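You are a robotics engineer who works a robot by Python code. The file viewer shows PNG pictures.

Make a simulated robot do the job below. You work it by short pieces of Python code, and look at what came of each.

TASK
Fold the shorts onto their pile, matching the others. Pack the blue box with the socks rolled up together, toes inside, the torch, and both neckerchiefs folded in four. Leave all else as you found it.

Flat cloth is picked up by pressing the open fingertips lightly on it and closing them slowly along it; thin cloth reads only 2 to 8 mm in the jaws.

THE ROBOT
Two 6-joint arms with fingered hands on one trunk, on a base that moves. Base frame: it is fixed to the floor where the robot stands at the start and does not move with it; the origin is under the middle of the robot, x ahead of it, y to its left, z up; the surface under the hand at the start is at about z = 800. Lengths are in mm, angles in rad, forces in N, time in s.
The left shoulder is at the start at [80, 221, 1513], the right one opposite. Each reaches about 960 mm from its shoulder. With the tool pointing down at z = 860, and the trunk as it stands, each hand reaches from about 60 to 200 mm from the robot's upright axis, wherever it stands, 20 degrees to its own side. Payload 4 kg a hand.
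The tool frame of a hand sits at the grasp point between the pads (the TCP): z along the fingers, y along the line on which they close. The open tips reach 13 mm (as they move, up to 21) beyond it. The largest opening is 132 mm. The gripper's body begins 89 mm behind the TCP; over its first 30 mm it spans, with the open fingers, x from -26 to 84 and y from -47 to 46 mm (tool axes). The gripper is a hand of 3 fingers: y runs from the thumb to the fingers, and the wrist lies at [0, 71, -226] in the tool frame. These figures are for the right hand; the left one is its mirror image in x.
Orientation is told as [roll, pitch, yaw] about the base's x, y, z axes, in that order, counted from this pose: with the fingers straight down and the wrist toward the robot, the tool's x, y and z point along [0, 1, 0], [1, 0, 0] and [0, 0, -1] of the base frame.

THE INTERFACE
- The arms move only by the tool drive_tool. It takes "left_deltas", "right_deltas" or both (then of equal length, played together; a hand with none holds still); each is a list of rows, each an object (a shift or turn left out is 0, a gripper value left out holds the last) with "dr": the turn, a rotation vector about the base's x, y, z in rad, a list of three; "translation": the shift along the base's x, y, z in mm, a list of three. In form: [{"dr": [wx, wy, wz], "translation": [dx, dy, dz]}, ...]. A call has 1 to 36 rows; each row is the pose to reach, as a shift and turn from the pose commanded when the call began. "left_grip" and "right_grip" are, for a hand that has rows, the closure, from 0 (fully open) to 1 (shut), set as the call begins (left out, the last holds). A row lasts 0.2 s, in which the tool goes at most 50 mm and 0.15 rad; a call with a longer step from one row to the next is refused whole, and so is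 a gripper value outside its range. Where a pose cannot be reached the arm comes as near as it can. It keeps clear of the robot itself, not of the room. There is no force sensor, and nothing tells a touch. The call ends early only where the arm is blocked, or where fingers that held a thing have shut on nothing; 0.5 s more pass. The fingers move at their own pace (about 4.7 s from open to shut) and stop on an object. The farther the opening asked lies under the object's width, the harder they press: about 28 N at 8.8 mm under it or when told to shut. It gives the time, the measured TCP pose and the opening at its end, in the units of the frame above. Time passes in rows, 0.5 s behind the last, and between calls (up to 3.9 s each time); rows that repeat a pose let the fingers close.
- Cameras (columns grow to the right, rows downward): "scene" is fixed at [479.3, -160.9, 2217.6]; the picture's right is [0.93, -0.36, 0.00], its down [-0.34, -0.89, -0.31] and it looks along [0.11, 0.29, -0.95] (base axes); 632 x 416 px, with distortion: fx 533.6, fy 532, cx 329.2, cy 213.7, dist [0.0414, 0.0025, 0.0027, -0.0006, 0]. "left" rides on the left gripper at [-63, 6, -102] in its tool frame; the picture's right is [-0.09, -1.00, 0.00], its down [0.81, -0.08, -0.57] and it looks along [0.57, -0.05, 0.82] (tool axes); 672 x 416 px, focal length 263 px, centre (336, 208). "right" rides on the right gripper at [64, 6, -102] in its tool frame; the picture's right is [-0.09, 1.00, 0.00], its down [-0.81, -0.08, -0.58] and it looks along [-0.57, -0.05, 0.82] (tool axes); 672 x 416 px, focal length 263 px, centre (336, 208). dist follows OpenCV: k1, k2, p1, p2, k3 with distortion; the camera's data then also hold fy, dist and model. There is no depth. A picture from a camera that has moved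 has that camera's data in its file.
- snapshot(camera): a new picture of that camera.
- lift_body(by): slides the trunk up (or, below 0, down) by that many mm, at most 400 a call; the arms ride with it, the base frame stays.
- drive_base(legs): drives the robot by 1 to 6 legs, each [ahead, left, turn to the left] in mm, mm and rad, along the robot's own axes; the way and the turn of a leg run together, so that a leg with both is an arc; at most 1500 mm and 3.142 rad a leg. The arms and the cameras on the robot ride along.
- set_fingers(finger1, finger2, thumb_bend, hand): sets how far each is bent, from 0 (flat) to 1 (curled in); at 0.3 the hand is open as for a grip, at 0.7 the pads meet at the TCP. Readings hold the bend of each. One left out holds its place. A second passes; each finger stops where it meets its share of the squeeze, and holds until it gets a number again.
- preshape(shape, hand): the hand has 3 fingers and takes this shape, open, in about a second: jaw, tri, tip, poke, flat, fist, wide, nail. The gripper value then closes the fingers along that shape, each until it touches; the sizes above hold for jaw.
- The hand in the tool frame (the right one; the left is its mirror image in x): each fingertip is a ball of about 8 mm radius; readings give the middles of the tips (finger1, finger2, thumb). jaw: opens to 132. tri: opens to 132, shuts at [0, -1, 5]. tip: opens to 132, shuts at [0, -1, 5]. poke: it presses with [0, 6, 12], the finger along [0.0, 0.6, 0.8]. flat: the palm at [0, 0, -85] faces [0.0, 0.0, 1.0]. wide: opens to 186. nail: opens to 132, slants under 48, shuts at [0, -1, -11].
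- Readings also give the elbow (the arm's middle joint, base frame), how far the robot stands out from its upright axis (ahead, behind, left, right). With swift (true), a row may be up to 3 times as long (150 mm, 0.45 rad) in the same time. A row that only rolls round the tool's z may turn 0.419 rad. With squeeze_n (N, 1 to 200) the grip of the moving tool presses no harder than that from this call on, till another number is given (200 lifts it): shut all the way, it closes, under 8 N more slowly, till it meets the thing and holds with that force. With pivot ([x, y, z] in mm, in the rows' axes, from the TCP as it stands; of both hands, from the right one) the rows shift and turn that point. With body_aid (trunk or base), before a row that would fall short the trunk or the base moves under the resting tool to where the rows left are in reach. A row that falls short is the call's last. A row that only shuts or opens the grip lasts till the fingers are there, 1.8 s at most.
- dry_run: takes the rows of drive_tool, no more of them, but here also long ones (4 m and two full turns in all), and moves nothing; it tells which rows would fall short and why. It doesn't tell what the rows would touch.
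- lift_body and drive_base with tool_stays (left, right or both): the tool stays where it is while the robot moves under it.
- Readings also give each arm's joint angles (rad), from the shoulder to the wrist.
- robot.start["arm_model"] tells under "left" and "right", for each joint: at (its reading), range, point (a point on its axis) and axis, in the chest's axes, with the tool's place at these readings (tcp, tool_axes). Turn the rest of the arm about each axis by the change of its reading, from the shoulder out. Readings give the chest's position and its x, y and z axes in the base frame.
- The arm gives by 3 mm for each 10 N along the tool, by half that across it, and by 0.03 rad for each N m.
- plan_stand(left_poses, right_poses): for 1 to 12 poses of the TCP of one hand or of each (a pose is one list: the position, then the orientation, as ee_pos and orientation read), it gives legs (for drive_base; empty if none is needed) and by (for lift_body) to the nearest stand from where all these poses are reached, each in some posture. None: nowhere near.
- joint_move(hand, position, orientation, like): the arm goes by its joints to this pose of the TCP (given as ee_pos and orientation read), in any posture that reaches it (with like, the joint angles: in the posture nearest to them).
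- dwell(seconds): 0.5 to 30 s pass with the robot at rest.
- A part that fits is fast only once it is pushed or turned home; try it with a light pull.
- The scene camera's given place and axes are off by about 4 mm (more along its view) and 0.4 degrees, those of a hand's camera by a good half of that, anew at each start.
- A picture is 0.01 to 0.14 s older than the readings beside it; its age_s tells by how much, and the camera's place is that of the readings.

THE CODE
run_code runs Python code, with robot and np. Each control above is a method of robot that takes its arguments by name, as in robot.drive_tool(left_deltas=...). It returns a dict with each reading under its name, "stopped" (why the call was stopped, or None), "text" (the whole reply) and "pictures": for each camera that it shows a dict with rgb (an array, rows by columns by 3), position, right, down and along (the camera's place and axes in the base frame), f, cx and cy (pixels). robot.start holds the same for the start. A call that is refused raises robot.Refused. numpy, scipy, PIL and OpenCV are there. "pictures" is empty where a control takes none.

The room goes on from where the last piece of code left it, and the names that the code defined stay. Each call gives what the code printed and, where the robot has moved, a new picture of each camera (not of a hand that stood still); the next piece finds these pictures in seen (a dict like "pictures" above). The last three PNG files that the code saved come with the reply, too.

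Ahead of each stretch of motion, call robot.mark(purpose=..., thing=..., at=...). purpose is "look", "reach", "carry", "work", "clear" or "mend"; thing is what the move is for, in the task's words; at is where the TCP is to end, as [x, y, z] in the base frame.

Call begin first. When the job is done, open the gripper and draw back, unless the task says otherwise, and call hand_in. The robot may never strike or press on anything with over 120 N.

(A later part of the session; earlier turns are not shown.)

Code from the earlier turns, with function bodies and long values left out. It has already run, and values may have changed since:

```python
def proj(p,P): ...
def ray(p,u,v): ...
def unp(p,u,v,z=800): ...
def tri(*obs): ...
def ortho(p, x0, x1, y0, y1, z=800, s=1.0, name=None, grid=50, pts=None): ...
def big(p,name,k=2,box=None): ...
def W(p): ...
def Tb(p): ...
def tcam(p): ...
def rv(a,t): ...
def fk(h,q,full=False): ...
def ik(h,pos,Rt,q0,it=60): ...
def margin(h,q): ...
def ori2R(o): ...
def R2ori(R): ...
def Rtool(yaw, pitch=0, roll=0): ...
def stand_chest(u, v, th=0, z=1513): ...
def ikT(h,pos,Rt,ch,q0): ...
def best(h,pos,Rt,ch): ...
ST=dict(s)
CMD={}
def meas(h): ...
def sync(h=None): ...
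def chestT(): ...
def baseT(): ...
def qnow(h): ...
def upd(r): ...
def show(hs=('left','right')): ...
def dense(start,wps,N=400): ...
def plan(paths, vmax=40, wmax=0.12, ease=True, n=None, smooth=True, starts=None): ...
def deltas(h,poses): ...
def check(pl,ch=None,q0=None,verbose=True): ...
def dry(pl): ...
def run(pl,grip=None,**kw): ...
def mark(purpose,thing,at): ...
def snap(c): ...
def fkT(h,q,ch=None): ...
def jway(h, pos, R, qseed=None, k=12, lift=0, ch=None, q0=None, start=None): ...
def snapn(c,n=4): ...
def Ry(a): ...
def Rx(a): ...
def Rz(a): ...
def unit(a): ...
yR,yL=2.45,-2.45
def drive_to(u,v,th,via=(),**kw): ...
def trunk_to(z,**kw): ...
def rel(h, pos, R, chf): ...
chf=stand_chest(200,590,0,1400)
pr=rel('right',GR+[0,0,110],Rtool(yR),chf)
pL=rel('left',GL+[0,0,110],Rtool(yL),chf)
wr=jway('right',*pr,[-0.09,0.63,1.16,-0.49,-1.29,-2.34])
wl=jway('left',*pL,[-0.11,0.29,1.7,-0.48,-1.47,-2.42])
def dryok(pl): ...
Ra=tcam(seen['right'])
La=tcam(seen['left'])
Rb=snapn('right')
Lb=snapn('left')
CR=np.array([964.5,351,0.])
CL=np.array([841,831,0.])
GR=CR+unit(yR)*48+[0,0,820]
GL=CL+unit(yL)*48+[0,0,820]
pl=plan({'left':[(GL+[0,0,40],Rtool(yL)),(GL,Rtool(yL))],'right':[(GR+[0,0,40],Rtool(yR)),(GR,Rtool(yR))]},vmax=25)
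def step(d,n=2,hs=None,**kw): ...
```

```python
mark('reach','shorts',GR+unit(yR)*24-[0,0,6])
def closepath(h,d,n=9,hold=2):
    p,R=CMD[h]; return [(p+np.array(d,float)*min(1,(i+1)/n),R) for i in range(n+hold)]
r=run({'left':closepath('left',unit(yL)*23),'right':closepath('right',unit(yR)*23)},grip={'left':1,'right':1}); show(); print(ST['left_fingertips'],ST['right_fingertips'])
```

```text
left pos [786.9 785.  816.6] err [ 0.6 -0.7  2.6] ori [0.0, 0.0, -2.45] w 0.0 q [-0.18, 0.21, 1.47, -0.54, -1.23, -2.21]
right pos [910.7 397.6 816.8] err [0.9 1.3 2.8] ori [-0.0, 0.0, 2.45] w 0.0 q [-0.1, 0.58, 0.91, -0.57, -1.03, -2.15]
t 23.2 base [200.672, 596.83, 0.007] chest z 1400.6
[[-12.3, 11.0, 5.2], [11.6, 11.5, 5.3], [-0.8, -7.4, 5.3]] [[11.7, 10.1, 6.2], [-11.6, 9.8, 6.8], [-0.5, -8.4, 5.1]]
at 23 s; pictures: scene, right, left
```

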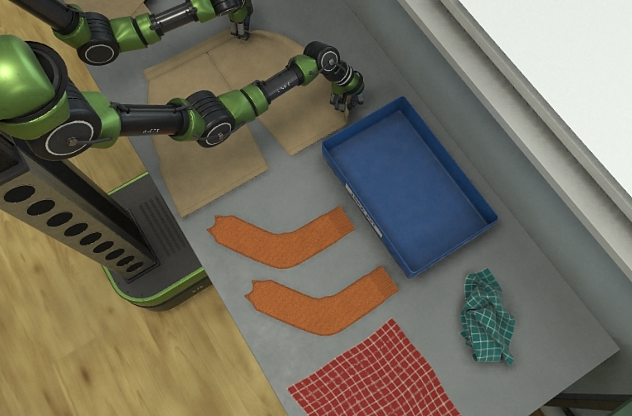

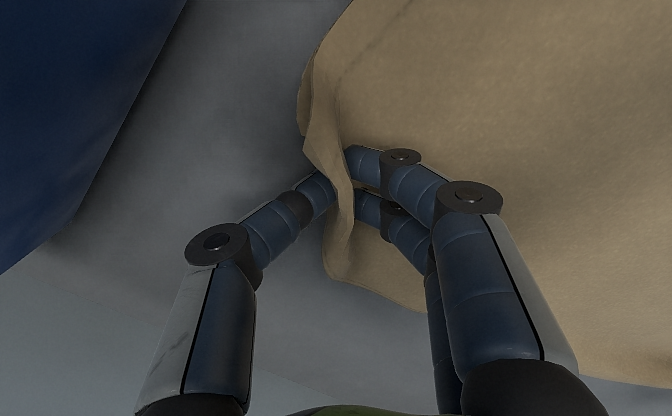

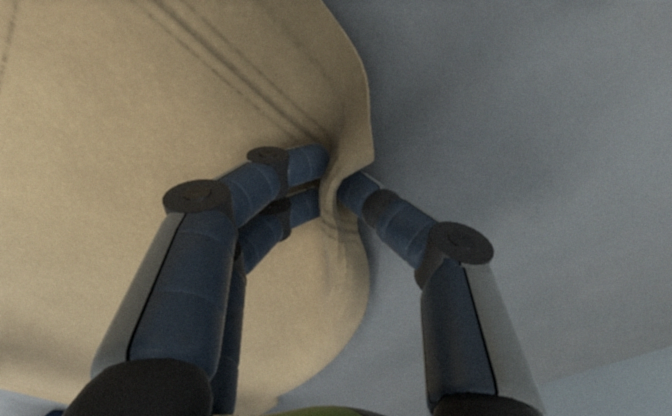

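```python
pR=CMD['right'][0].copy(); pLf=CMD['left'][0].copy(); print(pR,pLf)
wr=[([885,397,880],Ry(-0.08)@Rtool(yR)),([825,397,960],Ry(-0.2)@Rtool(yR)),([746,397,1008],Ry(-0.35)@Rtool(yR))]
wl=[([780,784,840],Ry(-0.08)@Rtool(yL)),([765,783,868],Ry(-0.2)@Rtool(yL)),([746,783,886],Ry(-0.35)@Rtool(yL))]
pl=plan({'left':wl,'right':wr},vmax=28); q=check(pl)
# test the rest from the stand 200 mm farther back
st={'right':(np.array([546,397,1008.]),wr[-1][1]),'left':(np.array([546,783,886.]),wl[-1][1])}
wr2=[([470,397,962],Ry(-0.5)@Rtool(yR)),([412,397,890],Ry(-0.7)@Rtool(yR)),([390,397,843],Ry(-0.8)@Rtool(yR))]
wl2=[([530,783,875],Ry(-0.5)@Rtool(yL)),([518,783,858],Ry(-0.7)@Rtool(yL)),([512,783,843],Ry(-0.8)@Rtool(yL))]
check(plan({'left':wl2,'right':wr2},vmax=28,starts=st),ch=stand_chest(0,597,0,1400),q0=q)
if dryok(pl):
    mark('work','shorts',[390,397,843]); r=run(pl); show()
```

```text
[909.8 396.3 814. ] [786.3 785.7 814. ]
left rows 12 min margin 0.66 at 11 max dq 0.05 err 0.0001 q end [-0.24, -0.07, 1.91, -0.69, -1.11, -2.06] low elbow [ 287.1  817.1 1024.4]
right rows 12 min margin 0.38 at 11 max dq 0.15 err 0.0001 q end [-0.18, 0.03, 2.18, -0.58, -1.39, -2.32] low elbow [ 325.8  387.2 1027.2]
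left rows 10 min margin 0.61 at 2 max dq 0.15 err 0.0001 q end [-0.34, -0.35, 1.82, -1.42, -0.76, -1.12] low elbow [  81.5  819.  1023.4]
right rows 10 min margin 0.25 at 3 max dq 0.24 err 0.0001 q end [-0.55, -0.65, 1.98, -1.52, -0.95, -0.92] low elbow [  77.6  375.7 1023.3]
left pos [746.5 783.2 884.9] err [ 0.5  0.2 -1.1] ori [0.23, 0.26, -2.42] w 0.0 q [-0.25, -0.08, 1.92, -0.69, -1.12, -2.05]
right pos [ 746.7  397.6 1008.2] err [0.7 0.6 0.2] ori [-0.23, 0.27, 2.42] w 0.0 q [-0.18, 0.02, 2.2, -0.58, -1.39, -2.32]
t 28.3 base [200.672, 596.83, 0.007] chest z 1400.6
at 28 s; pictures: scene, right, left
```

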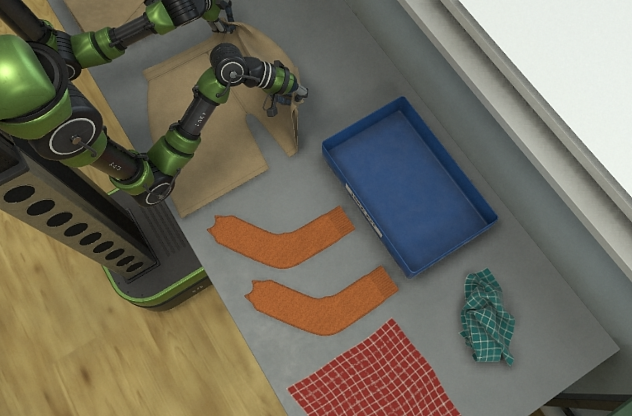

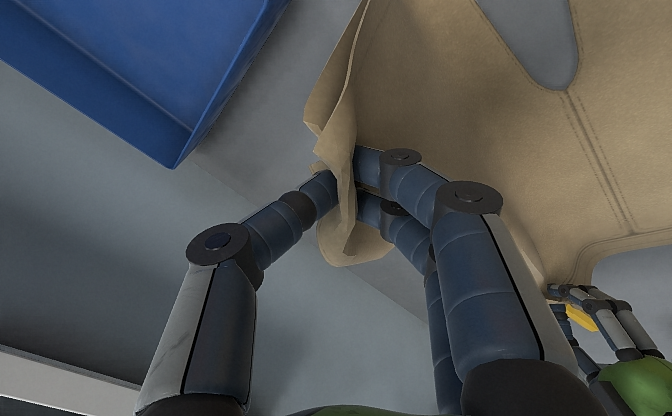

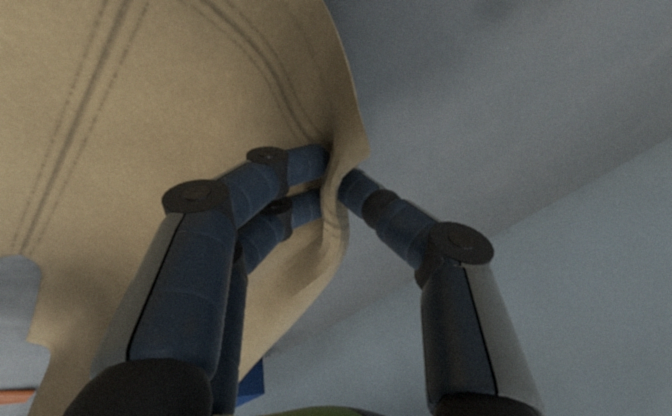

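```python
r=drive_to(-5,597,0.007); show()
```

```text
left pos [532.3 783.1 887.5] err [0. 0. 0.] ori [0.23, 0.27, -2.42] w 0.0 q [-0.24, -0.08, 1.92, -0.69, -1.12, -2.05]
right pos [ 531.3  397.  1011.1] err [0. 0. 0.] ori [-0.24, 0.27, 2.41] w 0.0 q [-0.18, 0.02, 2.2, -0.58, -1.39, -2.32]
t 29.9 base [-10.913, 599.008, 0.0] chest z 1400.6
at 30 s; pictures: scene, right, left
```

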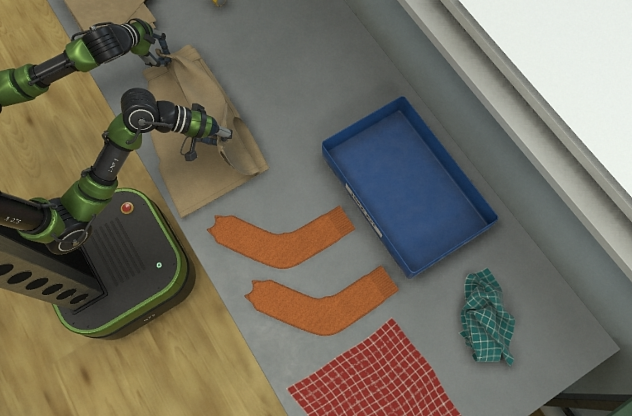

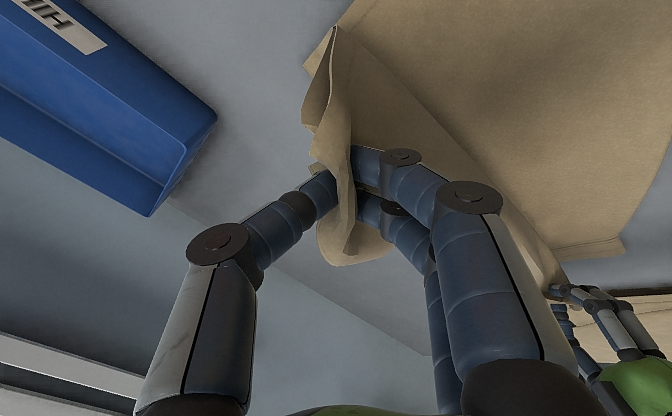

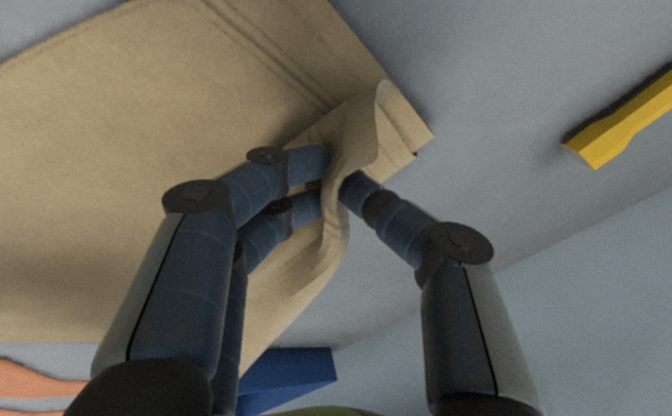

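```python
S=snapn('scene'); big(S,'a.png',5,(100,10,320,230)); ortho(S,280,750,280,900,z=802,name='o1.png',s=2)
```

```text
at 31 s; pictures: a.png, o1.png
```

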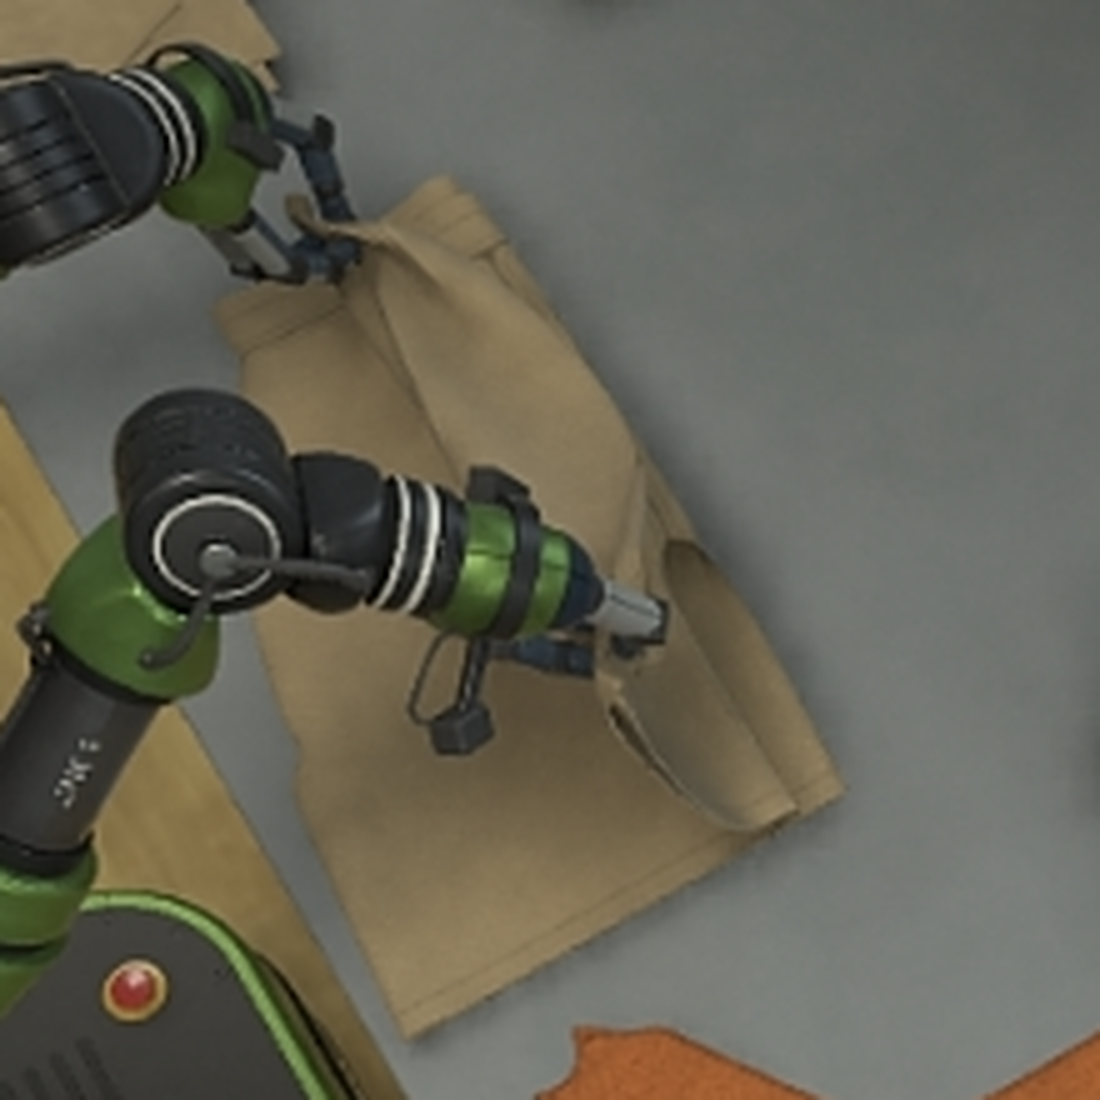

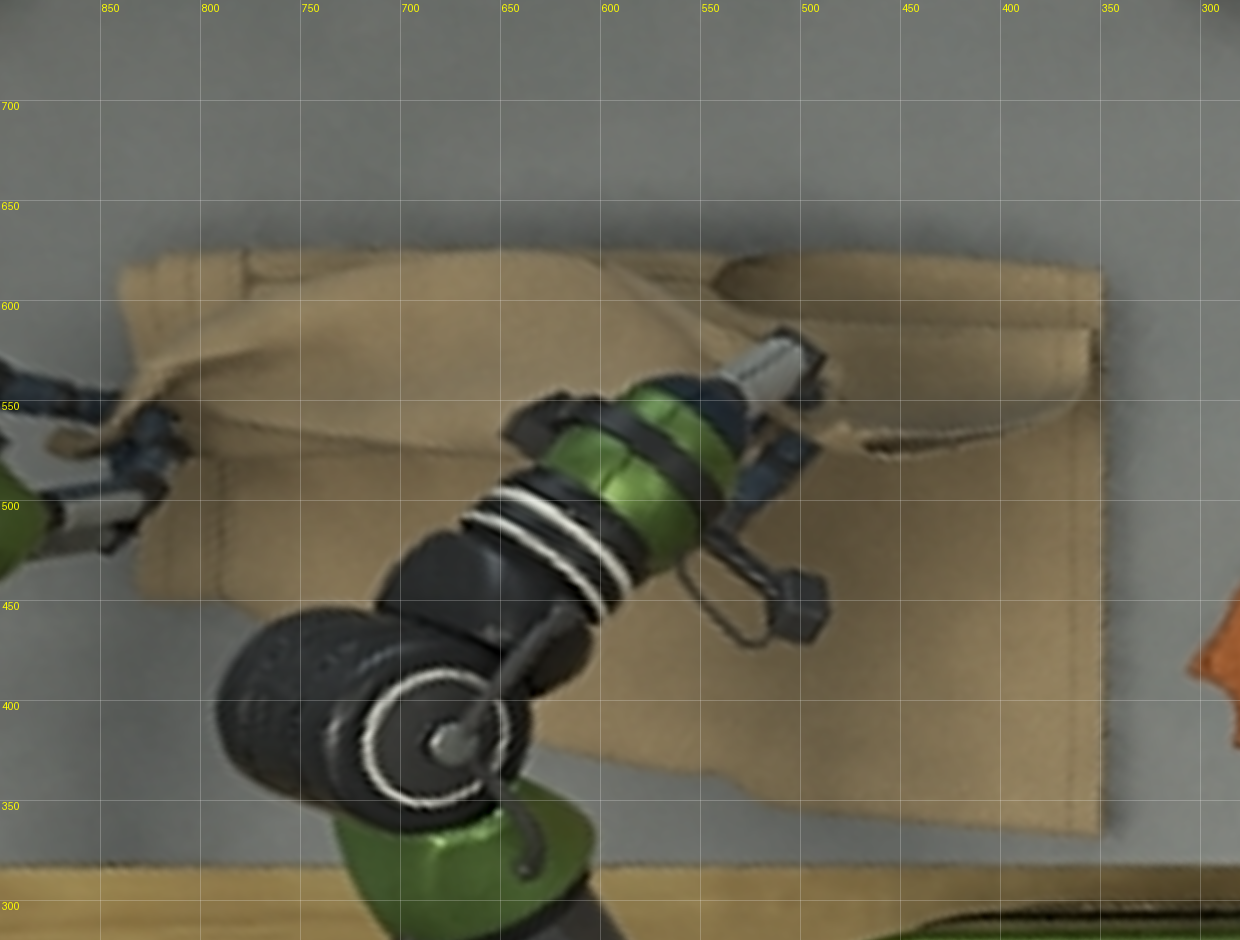

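```python
wr=[([590,397,1048],Ry(-0.33)@Rtool(yR)),([640,397,1056],Ry(-0.3)@Rtool(yR))]
wl=[([595,783,928],Ry(-0.33)@Rtool(yL)),([648,783,938],Ry(-0.3)@Rtool(yL))]
pl=plan({'left':wl,'right':wr},vmax=18); check(pl)
mark('mend','shorts',[640,397,1056]); r=run(pl); show()
S=snapn('scene',2); ortho(S,280,750,280,900,z=802,name='o1.png',s=2)
```

```text
left rows 9 min margin 0.66 at 0 max dq 0.05 err 0.0000 q end [-0.18, 0.29, 1.63, -0.6, -1.19, -2.19] low elbow [  78.8  816.7 1025.1]
right rows 9 min margin 0.39 at 0 max dq 0.06 err 0.0000 q end [-0.13, 0.38, 1.87, -0.53, -1.45, -2.4] low elbow [ 117.5  389.3 1029.1]
left pos [652.2 782.  935.3] err [ 4.2 -1.  -2.7] ori [0.19, 0.23, -2.43] w 0.0 q [-0.18, 0.27, 1.67, -0.6, -1.2, -2.2]
right pos [ 645.1  396.3 1052. ] err [ 5.1 -0.7 -4. ] ori [-0.19, 0.23, 2.42] w 0.0 q [-0.13, 0.36, 1.9, -0.54, -1.45, -2.4]
t 34.2 base [-10.913, 599.008, 0.0] chest z 1400.6
at 34 s; pictures: scene, right, left, o1.png
```

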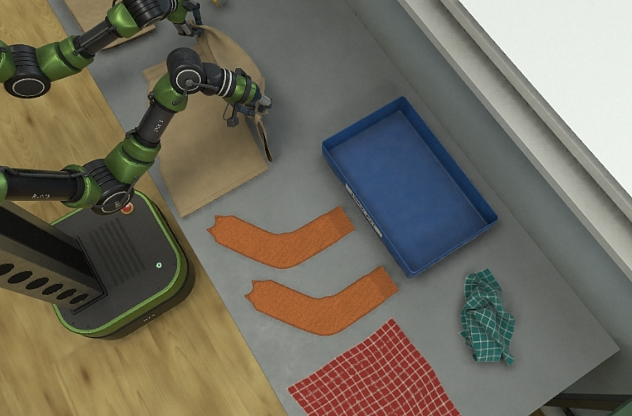

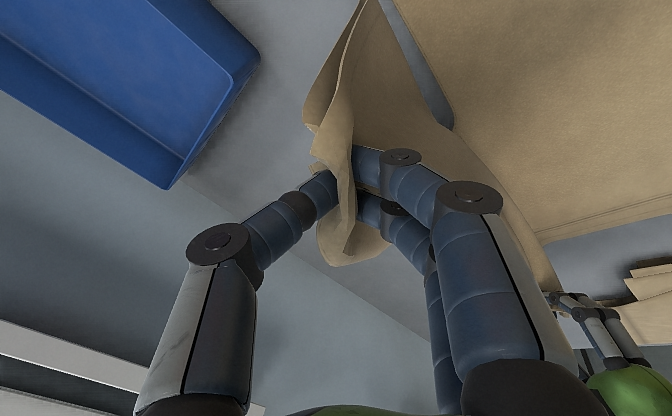

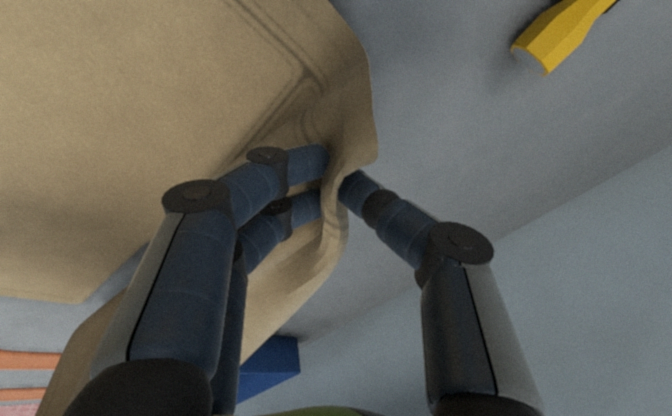

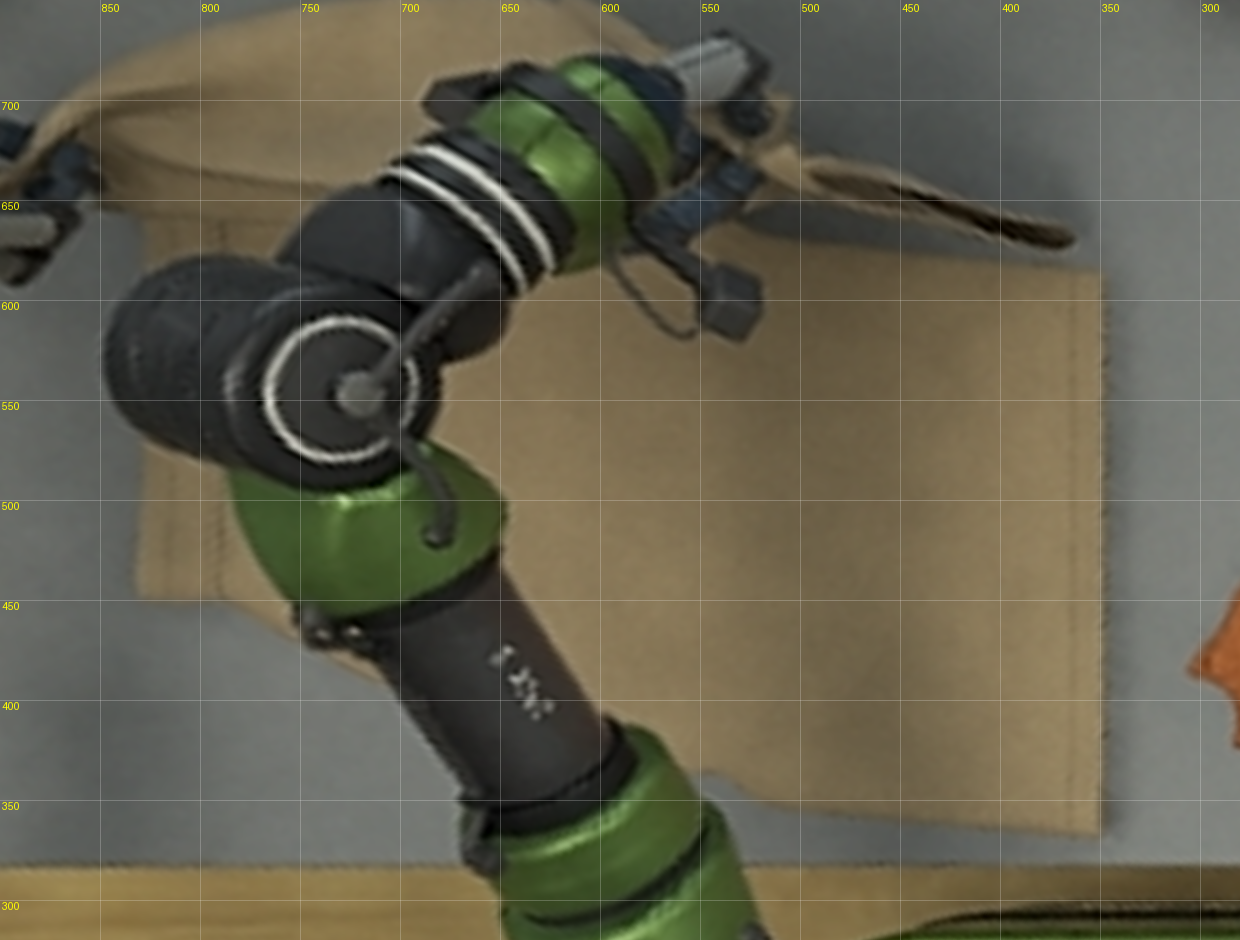

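```python
def snap(c):
    r=robot.snapshot(camera=c)
    for k,v in r.items():
        if k not in('pictures','text','stopped'): ST[k]=v
    return tcam(r['pictures'][c])
snap('scene'); show(); sync()
wr=[([612,397,1022],Ry(-0.35)@Rtool(yR)),([505,397,935],Ry(-0.55)@Rtool(yR)),([398,397,843],Ry(-0.8)@Rtool(yR))]
wl=[([635,783,920],Ry(-0.35)@Rtool(yL)),([578,783,882],Ry(-0.55)@Rtool(yL)),([521,783,843],Ry(-0.8)@Rtool(yL))]
pl=plan({'left':wl,'right':wr},vmax=18); check(pl)
if dryok(pl):
    mark('work','shorts',[398,397,843]); r=run(pl); show()
    S=snapn('scene',2); ortho(S,280,750,280,900,z=802,name='o1.png',s=2)
```

```text
left pos [652.2 782.  935.3] err [ 4.2 -1.  -2.7] ori [0.19, 0.23, -2.43] w 0.0 q [-0.18, 0.27, 1.67, -0.6, -1.2, -2.2]
right pos [ 645.1  396.3 1052. ] err [ 5.1 -0.7 -4. ] ori [-0.19, 0.23, 2.42] w 0.0 q [-0.13, 0.36, 1.9, -0.54, -1.45, -2.4]
t 34.2 base [-10.913, 599.008, 0.0] chest z 1400.6
left rows 20 min margin 0.75 at 12 max dq 0.10 err 0.0000 q end [-0.32, -0.29, 1.77, -1.41, -0.74, -1.15] low elbow [  69.6  820.1 1024. ]
right rows 20 min margin 0.42 at 10 max dq 0.14 err 0.0001 q end [-0.45, -0.61, 1.96, -1.52, -0.87, -0.96] low elbow [  59.5  376.9 1024. ]
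left pos [520.7 782.2 843. ] err [-0.3 -0.8  0. ] ori [0.58, 0.59, -2.27] w 0.0 q [-0.33, -0.29, 1.77, -1.4, -0.76, -1.15]
right pos [397.3 396.5 843.9] err [-0.7 -0.5  0.9] ori [-0.58, 0.58, 2.28] w 0.0 q [-0.45, -0.62, 1.97, -1.51, -0.87, -0.96]
t 40.5 base [-10.913, 599.008, 0.0] chest z 1400.6
at 40 s; pictures: scene, right, left, o1.png
```

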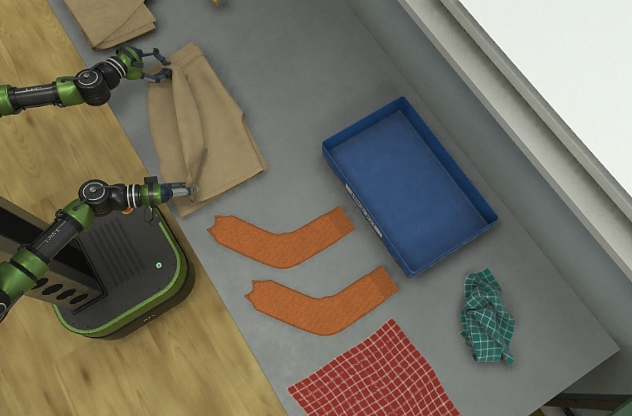

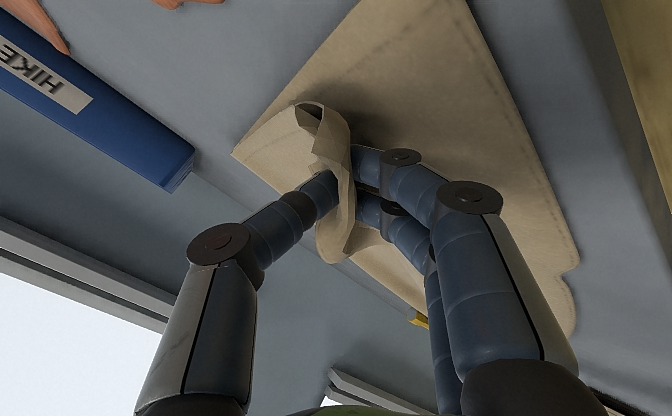

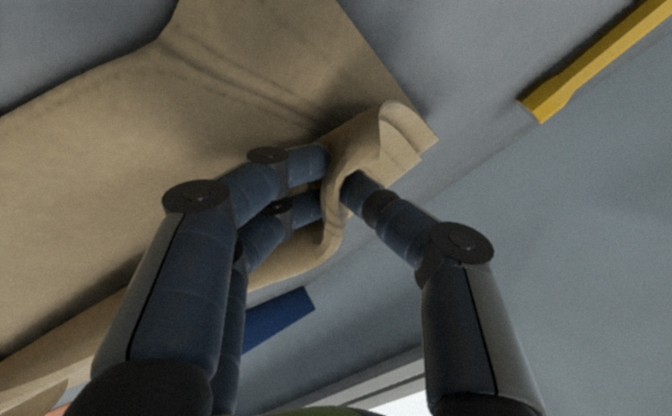

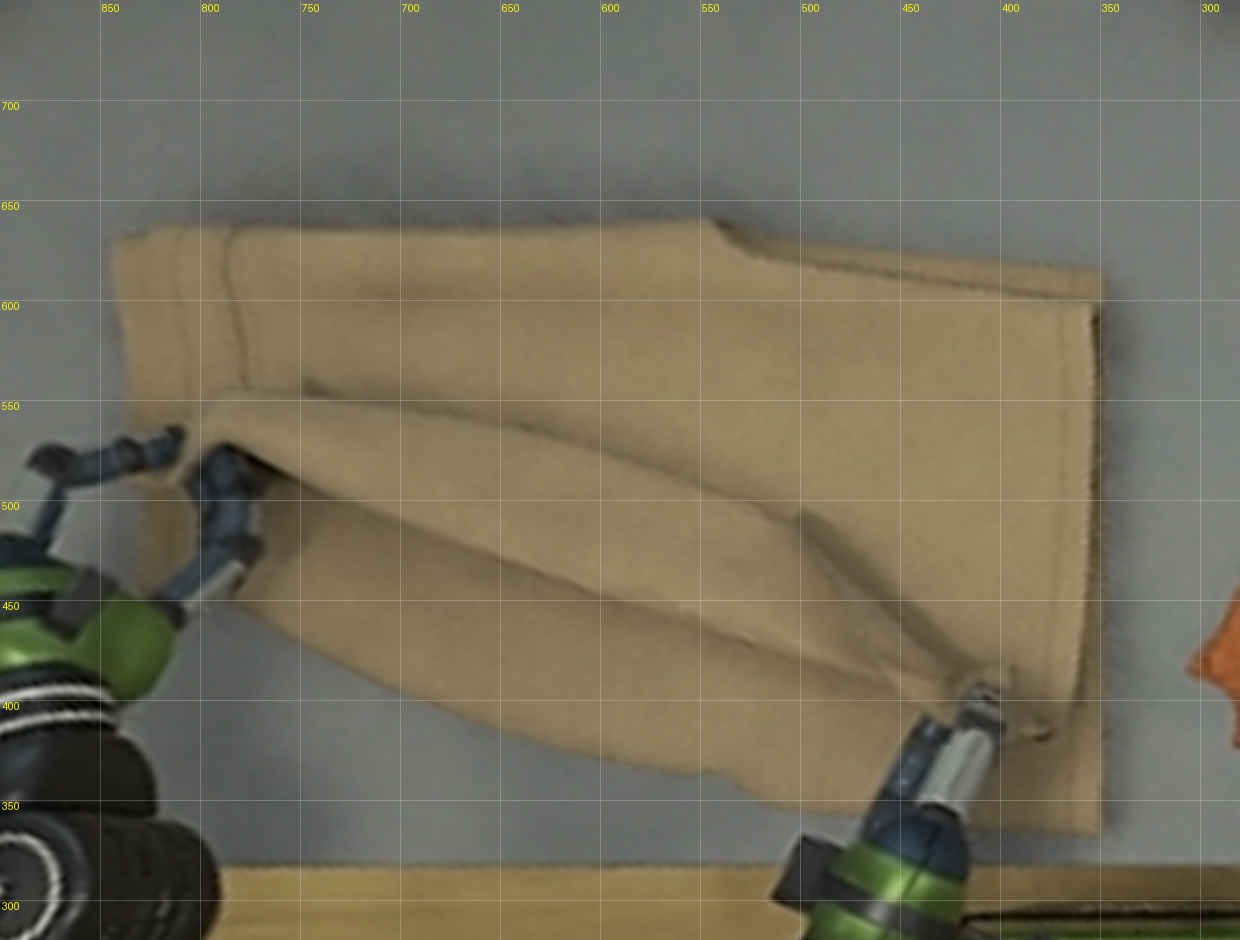

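```python
pR,RR=CMD['right']; pLf,RL=CMD['left']
wr=[(pR+[-25,0,2],RR),(pR+[-65,0,18],Ry(-0.65)@Rtool(yR)),(pR+[-85,0,75],Ry(-0.45)@Rtool(yR))]
wl=[(pLf+[-30,0,2],RL),(pLf+[-80,0,18],Ry(-0.65)@Rtool(yL)),(pLf+[-110,0,75],Ry(-0.45)@Rtool(yL))]
pl=plan({'left':wl,'right':wr},vmax=20)
for h in pl: pl[h]=[(CMD[h][0]+np.array([-1,0,0])*i,CMD[h][1]) for i in range(1,6)]+pl[h][1:]
check(pl)
if dryok(pl):
    mark('clear','shorts',wr[-1][0]); r=run(pl,grip={'left':0.58,'right':0.58}); show()
    S=snapn('scene',2); ortho(S,280,750,280,900,z=802,name='o1.png',s=2)
```

```text
left rows 14 min margin 0.30 at 13 max dq 0.13 err 0.0001 q end [-0.4, -0.44, 2.27, -0.84, -1.14, -1.86] low elbow [  -0.6  841.8 1030.4]
right rows 14 min margin 0.15 at 13 max dq 0.12 err 0.0001 q end [-0.56, -0.75, 2.42, -0.97, -1.18, -1.61] low elbow [ -96.3  299.2 1070.2]
left pos [411.1 783.2 917.6] err [ 0.1  0.2 -0.4] ori [0.3, 0.34, -2.4] w 55.8 q [-0.41, -0.45, 2.28, -0.85, -1.14, -1.85]
right pos [312.7 397.  918.5] err [-0.3 -0.   0.5] ori [-0.3, 0.34, 2.4] w 55.6 q [-0.58, -0.76, 2.43, -0.98, -1.18, -1.6]
t 44.9 base [-10.913, 599.008, 0.0] chest z 1400.6
at 45 s; pictures: scene, right, left, o1.png
```

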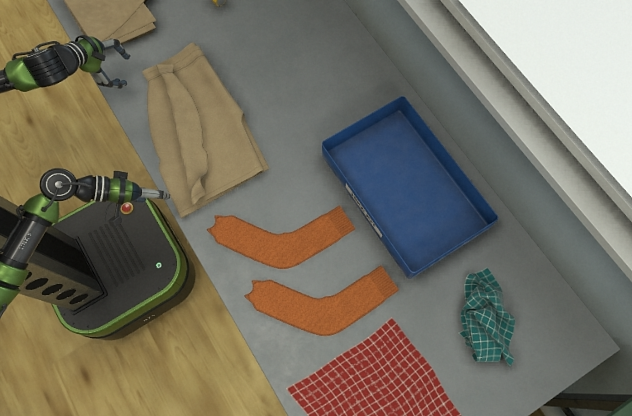

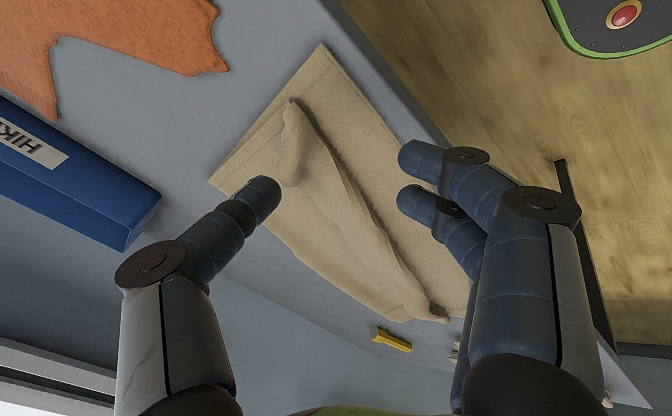

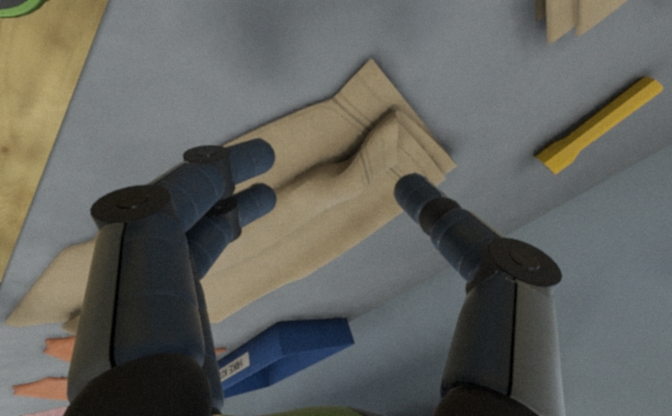

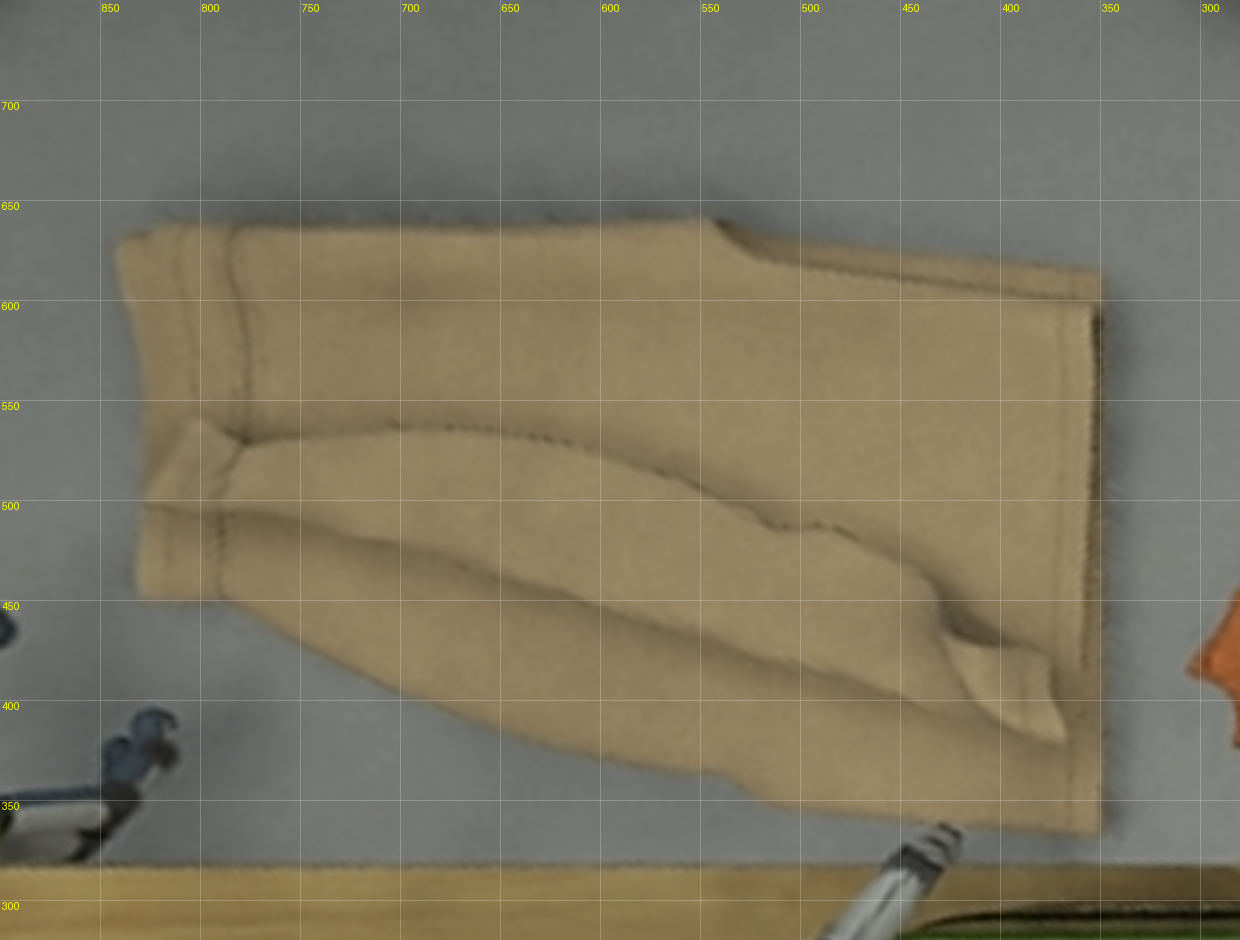

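```python
def tipPose(tip,R,off): return np.asarray(tip,float)-R@np.asarray(off,float),R
TH=np.array([0,-75,4.5])
def Rth(y,t): return Rtool(y)@Rx(t)
for t in(0.25,-0.25):
    R=Rth(2.6,t); print(t,R@TH,R@np.array([0,74,5]))
```

```text
0.25 [ 63.2 -38.   14.2] [-60.4  36.3 -23.2]
-0.25 [ 61.3 -36.9 -22.9] [-62.5  37.6  13.5]
at 45 s; pictures: none, as the robot has not moved
```

```python
RRs=Rth(2.6,-0.22); RLs=Rth(-2.6,-0.22)
tR=np.array([488,440,817.]); tL=np.array([552,738,817.])
pr,_=tipPose(tR,RRs,TH); pLf,_=tipPose(tL,RLs,TH); print(pr,pLf)
wr=[(pr+[-30,0,60],Rth(2.55,-0.1)),(pr+[0,0,22],RRs),(pr,RRs)]
wl=[(pLf+[-25,15,60],Rth(-2.55,-0.1)),(pLf+[0,0,22],RLs),(pLf,RLs)]
pl=plan({'left':wl,'right':wr},vmax=18,wmax=0.07); q=check(pl)
d=np.array([-0.968,0.25,0])
check(plan({'left':[(pLf+d*135+[0,0,20],RLs)],'right':[(pr+d*170+[0,0,20],RRs)]},starts={h:pl[h][-1] for h in pl}),q0=q)
```

```text
[426.1 477.2 837.8] [490.1 700.8 837.8]
left rows 14 min margin 0.30 at 0 max dq 0.08 err 0.0000 q end [-0.31, 0.13, 1.66, -0.35, -1.47, -2.31] low elbow [  53.4  824.9 1024.4]
right rows 14 min margin 0.15 at 0 max dq 0.10 err 0.0000 q end [-0.3, -0.05, 1.87, -0.35, -1.5, -2.33] low elbow [  69.7  380.  1024.1]
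left rows 6 min margin 0.45 at 5 max dq 0.10 err 0.0000 q end [-0.34, -0.22, 2.09, -0.36, -1.56, -2.32] low elbow [  57.6  822.9 1024.3]
right rows 6 min margin 0.34 at 5 max dq 0.10 err 0.0001 q end [-0.7, -0.39, 2.22, -0.45, -1.67, -1.98] low elbow [  72.4  380.8 1024.1]
at 45 s; pictures: none, as the robot has not moved
```

```python
if dryok(pl):
    mark('mend','shorts',pr); r=run(pl,grip={'left':0,'right':0}); show(); print(ST['left_fingertips'],ST['right_fingertips'])
    S=snapn('scene',2); ortho(S,280,750,280,900,z=808,name='o1.png',s=2)
```

```text
left pos [490.8 700.9 838.3] err [0.7 0.1 0.5] ori [0.0, -0.22, -2.6] w 131.6 q [-0.32, 0.12, 1.69, -0.35, -1.48, -2.31]
right pos [425.5 476.7 838.1] err [-0.6 -0.6  0.3] ori [-0.0, -0.22, 2.6] w 131.7 q [-0.3, -0.07, 1.9, -0.35, -1.5, -2.33]
t 49.1 base [-10.913, 599.008, 0.0] chest z 1400.6
[[-12.3, 73.9, 6.2], [12.0, 73.8, 5.1], [-0.5, -75.6, 3.2]] [[12.3, 74.3, 5.8], [-11.8, 74.6, 5.6], [-0.4, -75.6, 4.2]]
at 49 s; pictures: scene, right, left, o1.png
```

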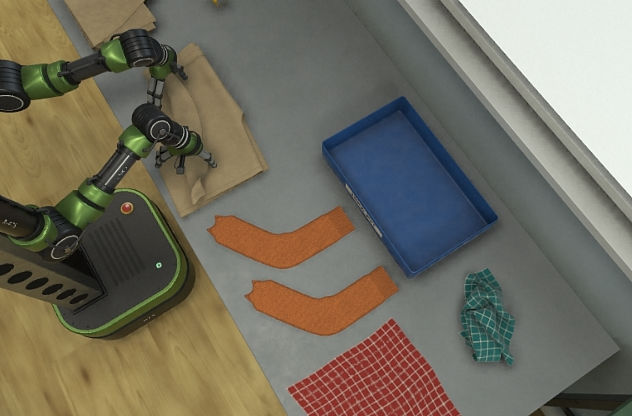

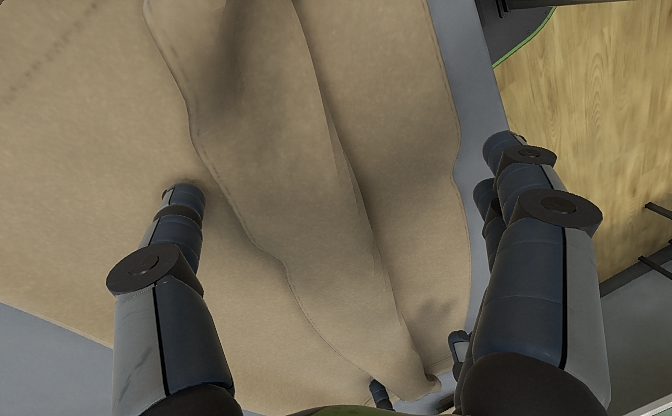

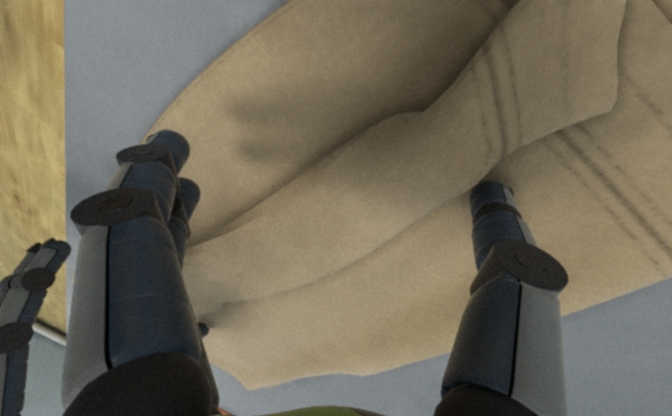

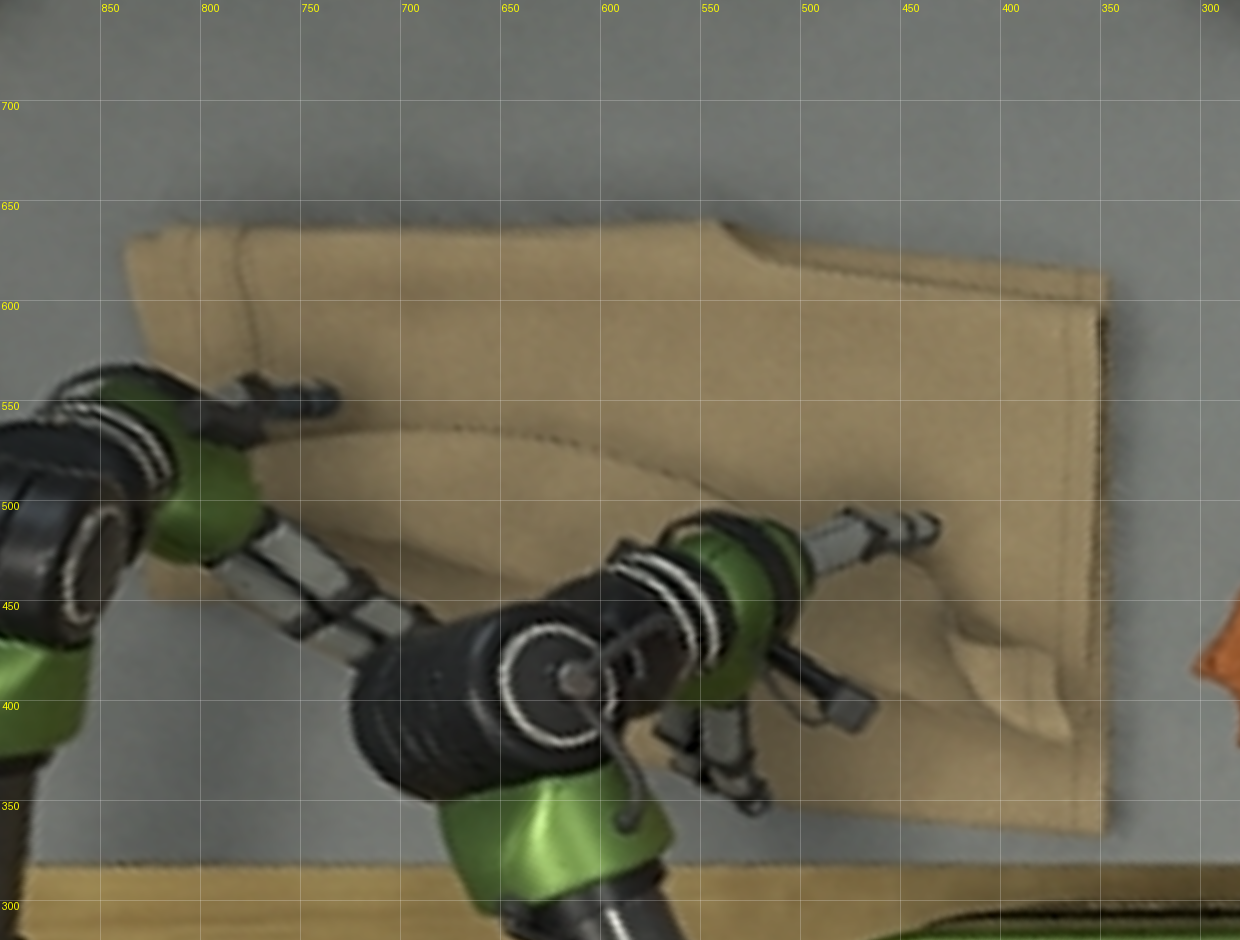

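```python
d=np.array([-0.98,0.2,0])
mark('mend','shorts',CMD['right'][0]+d*160)
pl=plan({'left':[(CMD['left'][0]+d*72,RLs)],'right':[(CMD['right'][0]+d*90,RRs)]},vmax=12)
r=run(pl); show()
S=snapn('scene',2); ortho(S,280,750,280,900,z=808,name='o1.png',s=2)
```

```text
left pos [420.1 715.1 837.7] err [ 0.6 -0.1 -0.1] ori [0.0, -0.22, -2.6] w 131.6 q [-0.34, -0.07, 1.9, -0.36, -1.51, -2.3]
right pos [337.  494.9 839.2] err [-0.9 -0.3  1.4] ori [-0.0, -0.22, 2.6] w 131.7 q [-0.46, -0.27, 2.09, -0.39, -1.55, -2.18]
t 51.7 base [-10.913, 599.008, 0.0] chest z 1400.6
at 52 s; pictures: scene, right, left, o1.png
```

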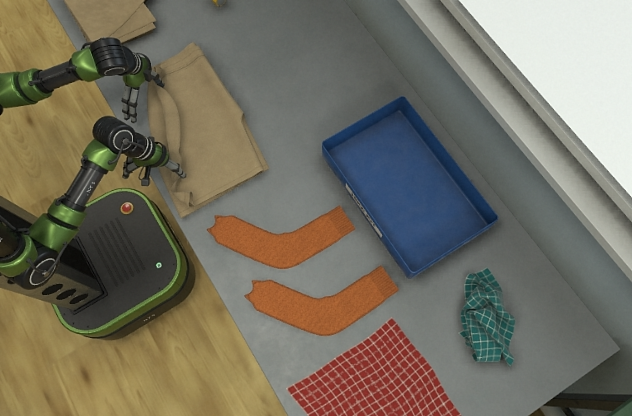

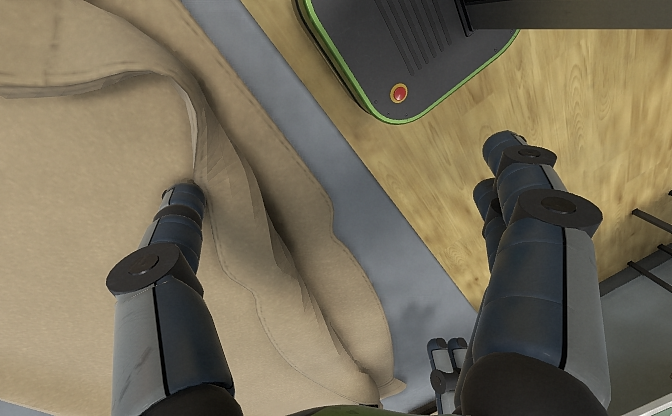

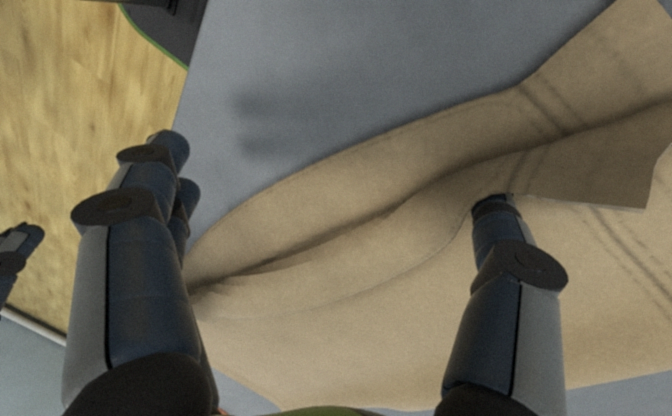

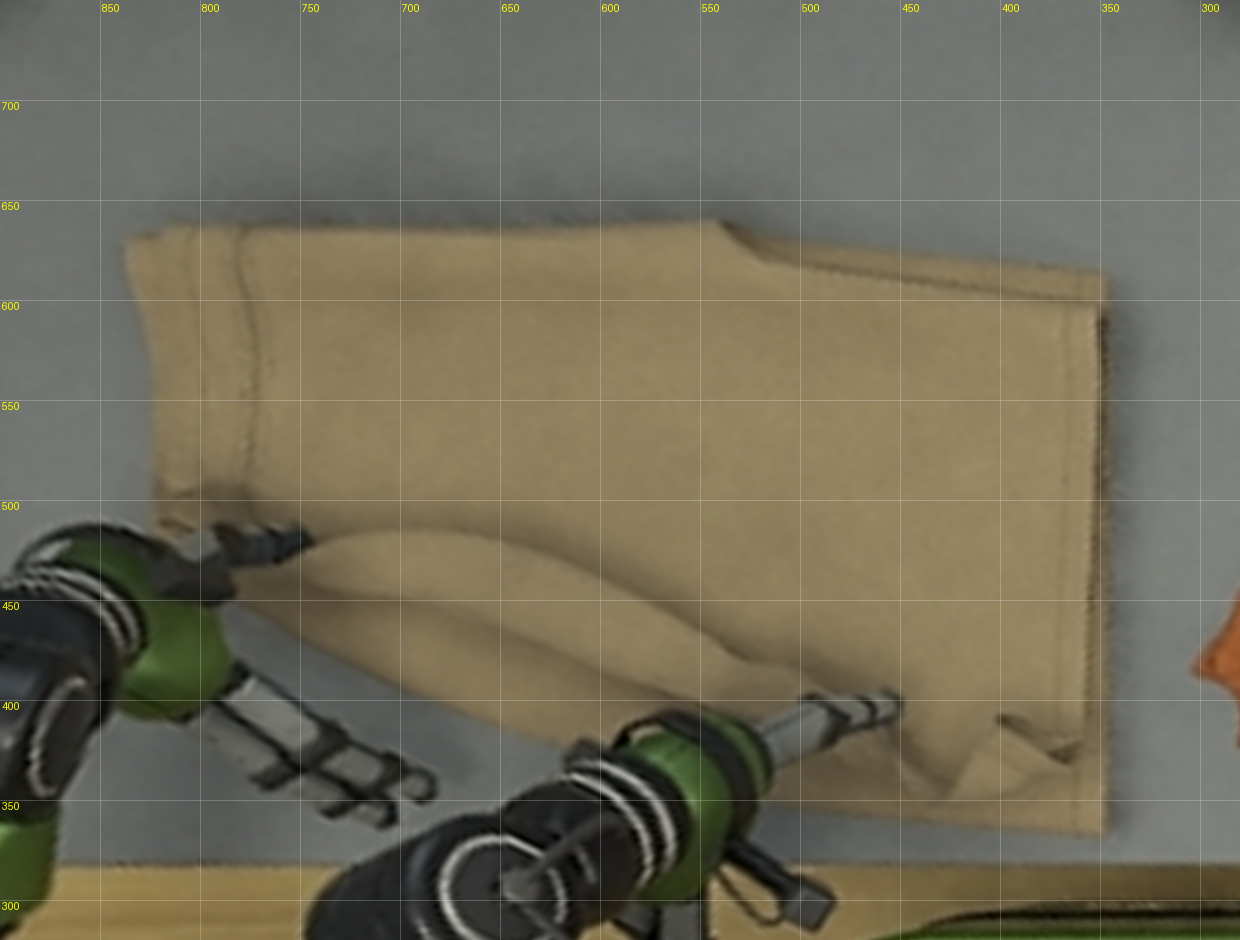

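```python
pl=plan({'left':[(CMD['left'][0]+d*30+[0,0,3],RLs),(CMD['left'][0]+d*70+[0,0,6],RLs)],'right':[(CMD['right'][0]+d*35+[0,0,4],RRs),(CMD['right'][0]+d*80+[0,0,7],RRs)]},vmax=12)
check(pl); r=run(pl); show()
S=snapn('scene',2); ortho(S,280,750,280,900,z=808,name='o1.png',s=2)
```

```text
left rows 9 min margin 0.48 at 8 max dq 0.03 err 0.0001 q end [-0.37, -0.24, 2.07, -0.37, -1.52, -2.28] low elbow [  61.8  822.1 1024.2]
right rows 9 min margin 0.36 at 8 max dq 0.03 err 0.0001 q end [-0.68, -0.42, 2.21, -0.45, -1.61, -1.98] low elbow [  13.   351.  1028.9]
left pos [351.5 729.1 844. ] err [ 0.5 -0.1  0.2] ori [0.0, -0.22, -2.6] w 131.6 q [-0.37, -0.25, 2.09, -0.37, -1.52, -2.27]
right pos [259.1 510.9 846.1] err [-0.5 -0.3  1.3] ori [-0.0, -0.22, 2.6] w 131.7 q [-0.68, -0.43, 2.22, -0.44, -1.61, -1.97]
t 54.4 base [-10.913, 599.008, 0.0] chest z 1400.6
at 54 s; pictures: scene, right, left, o1.png
```

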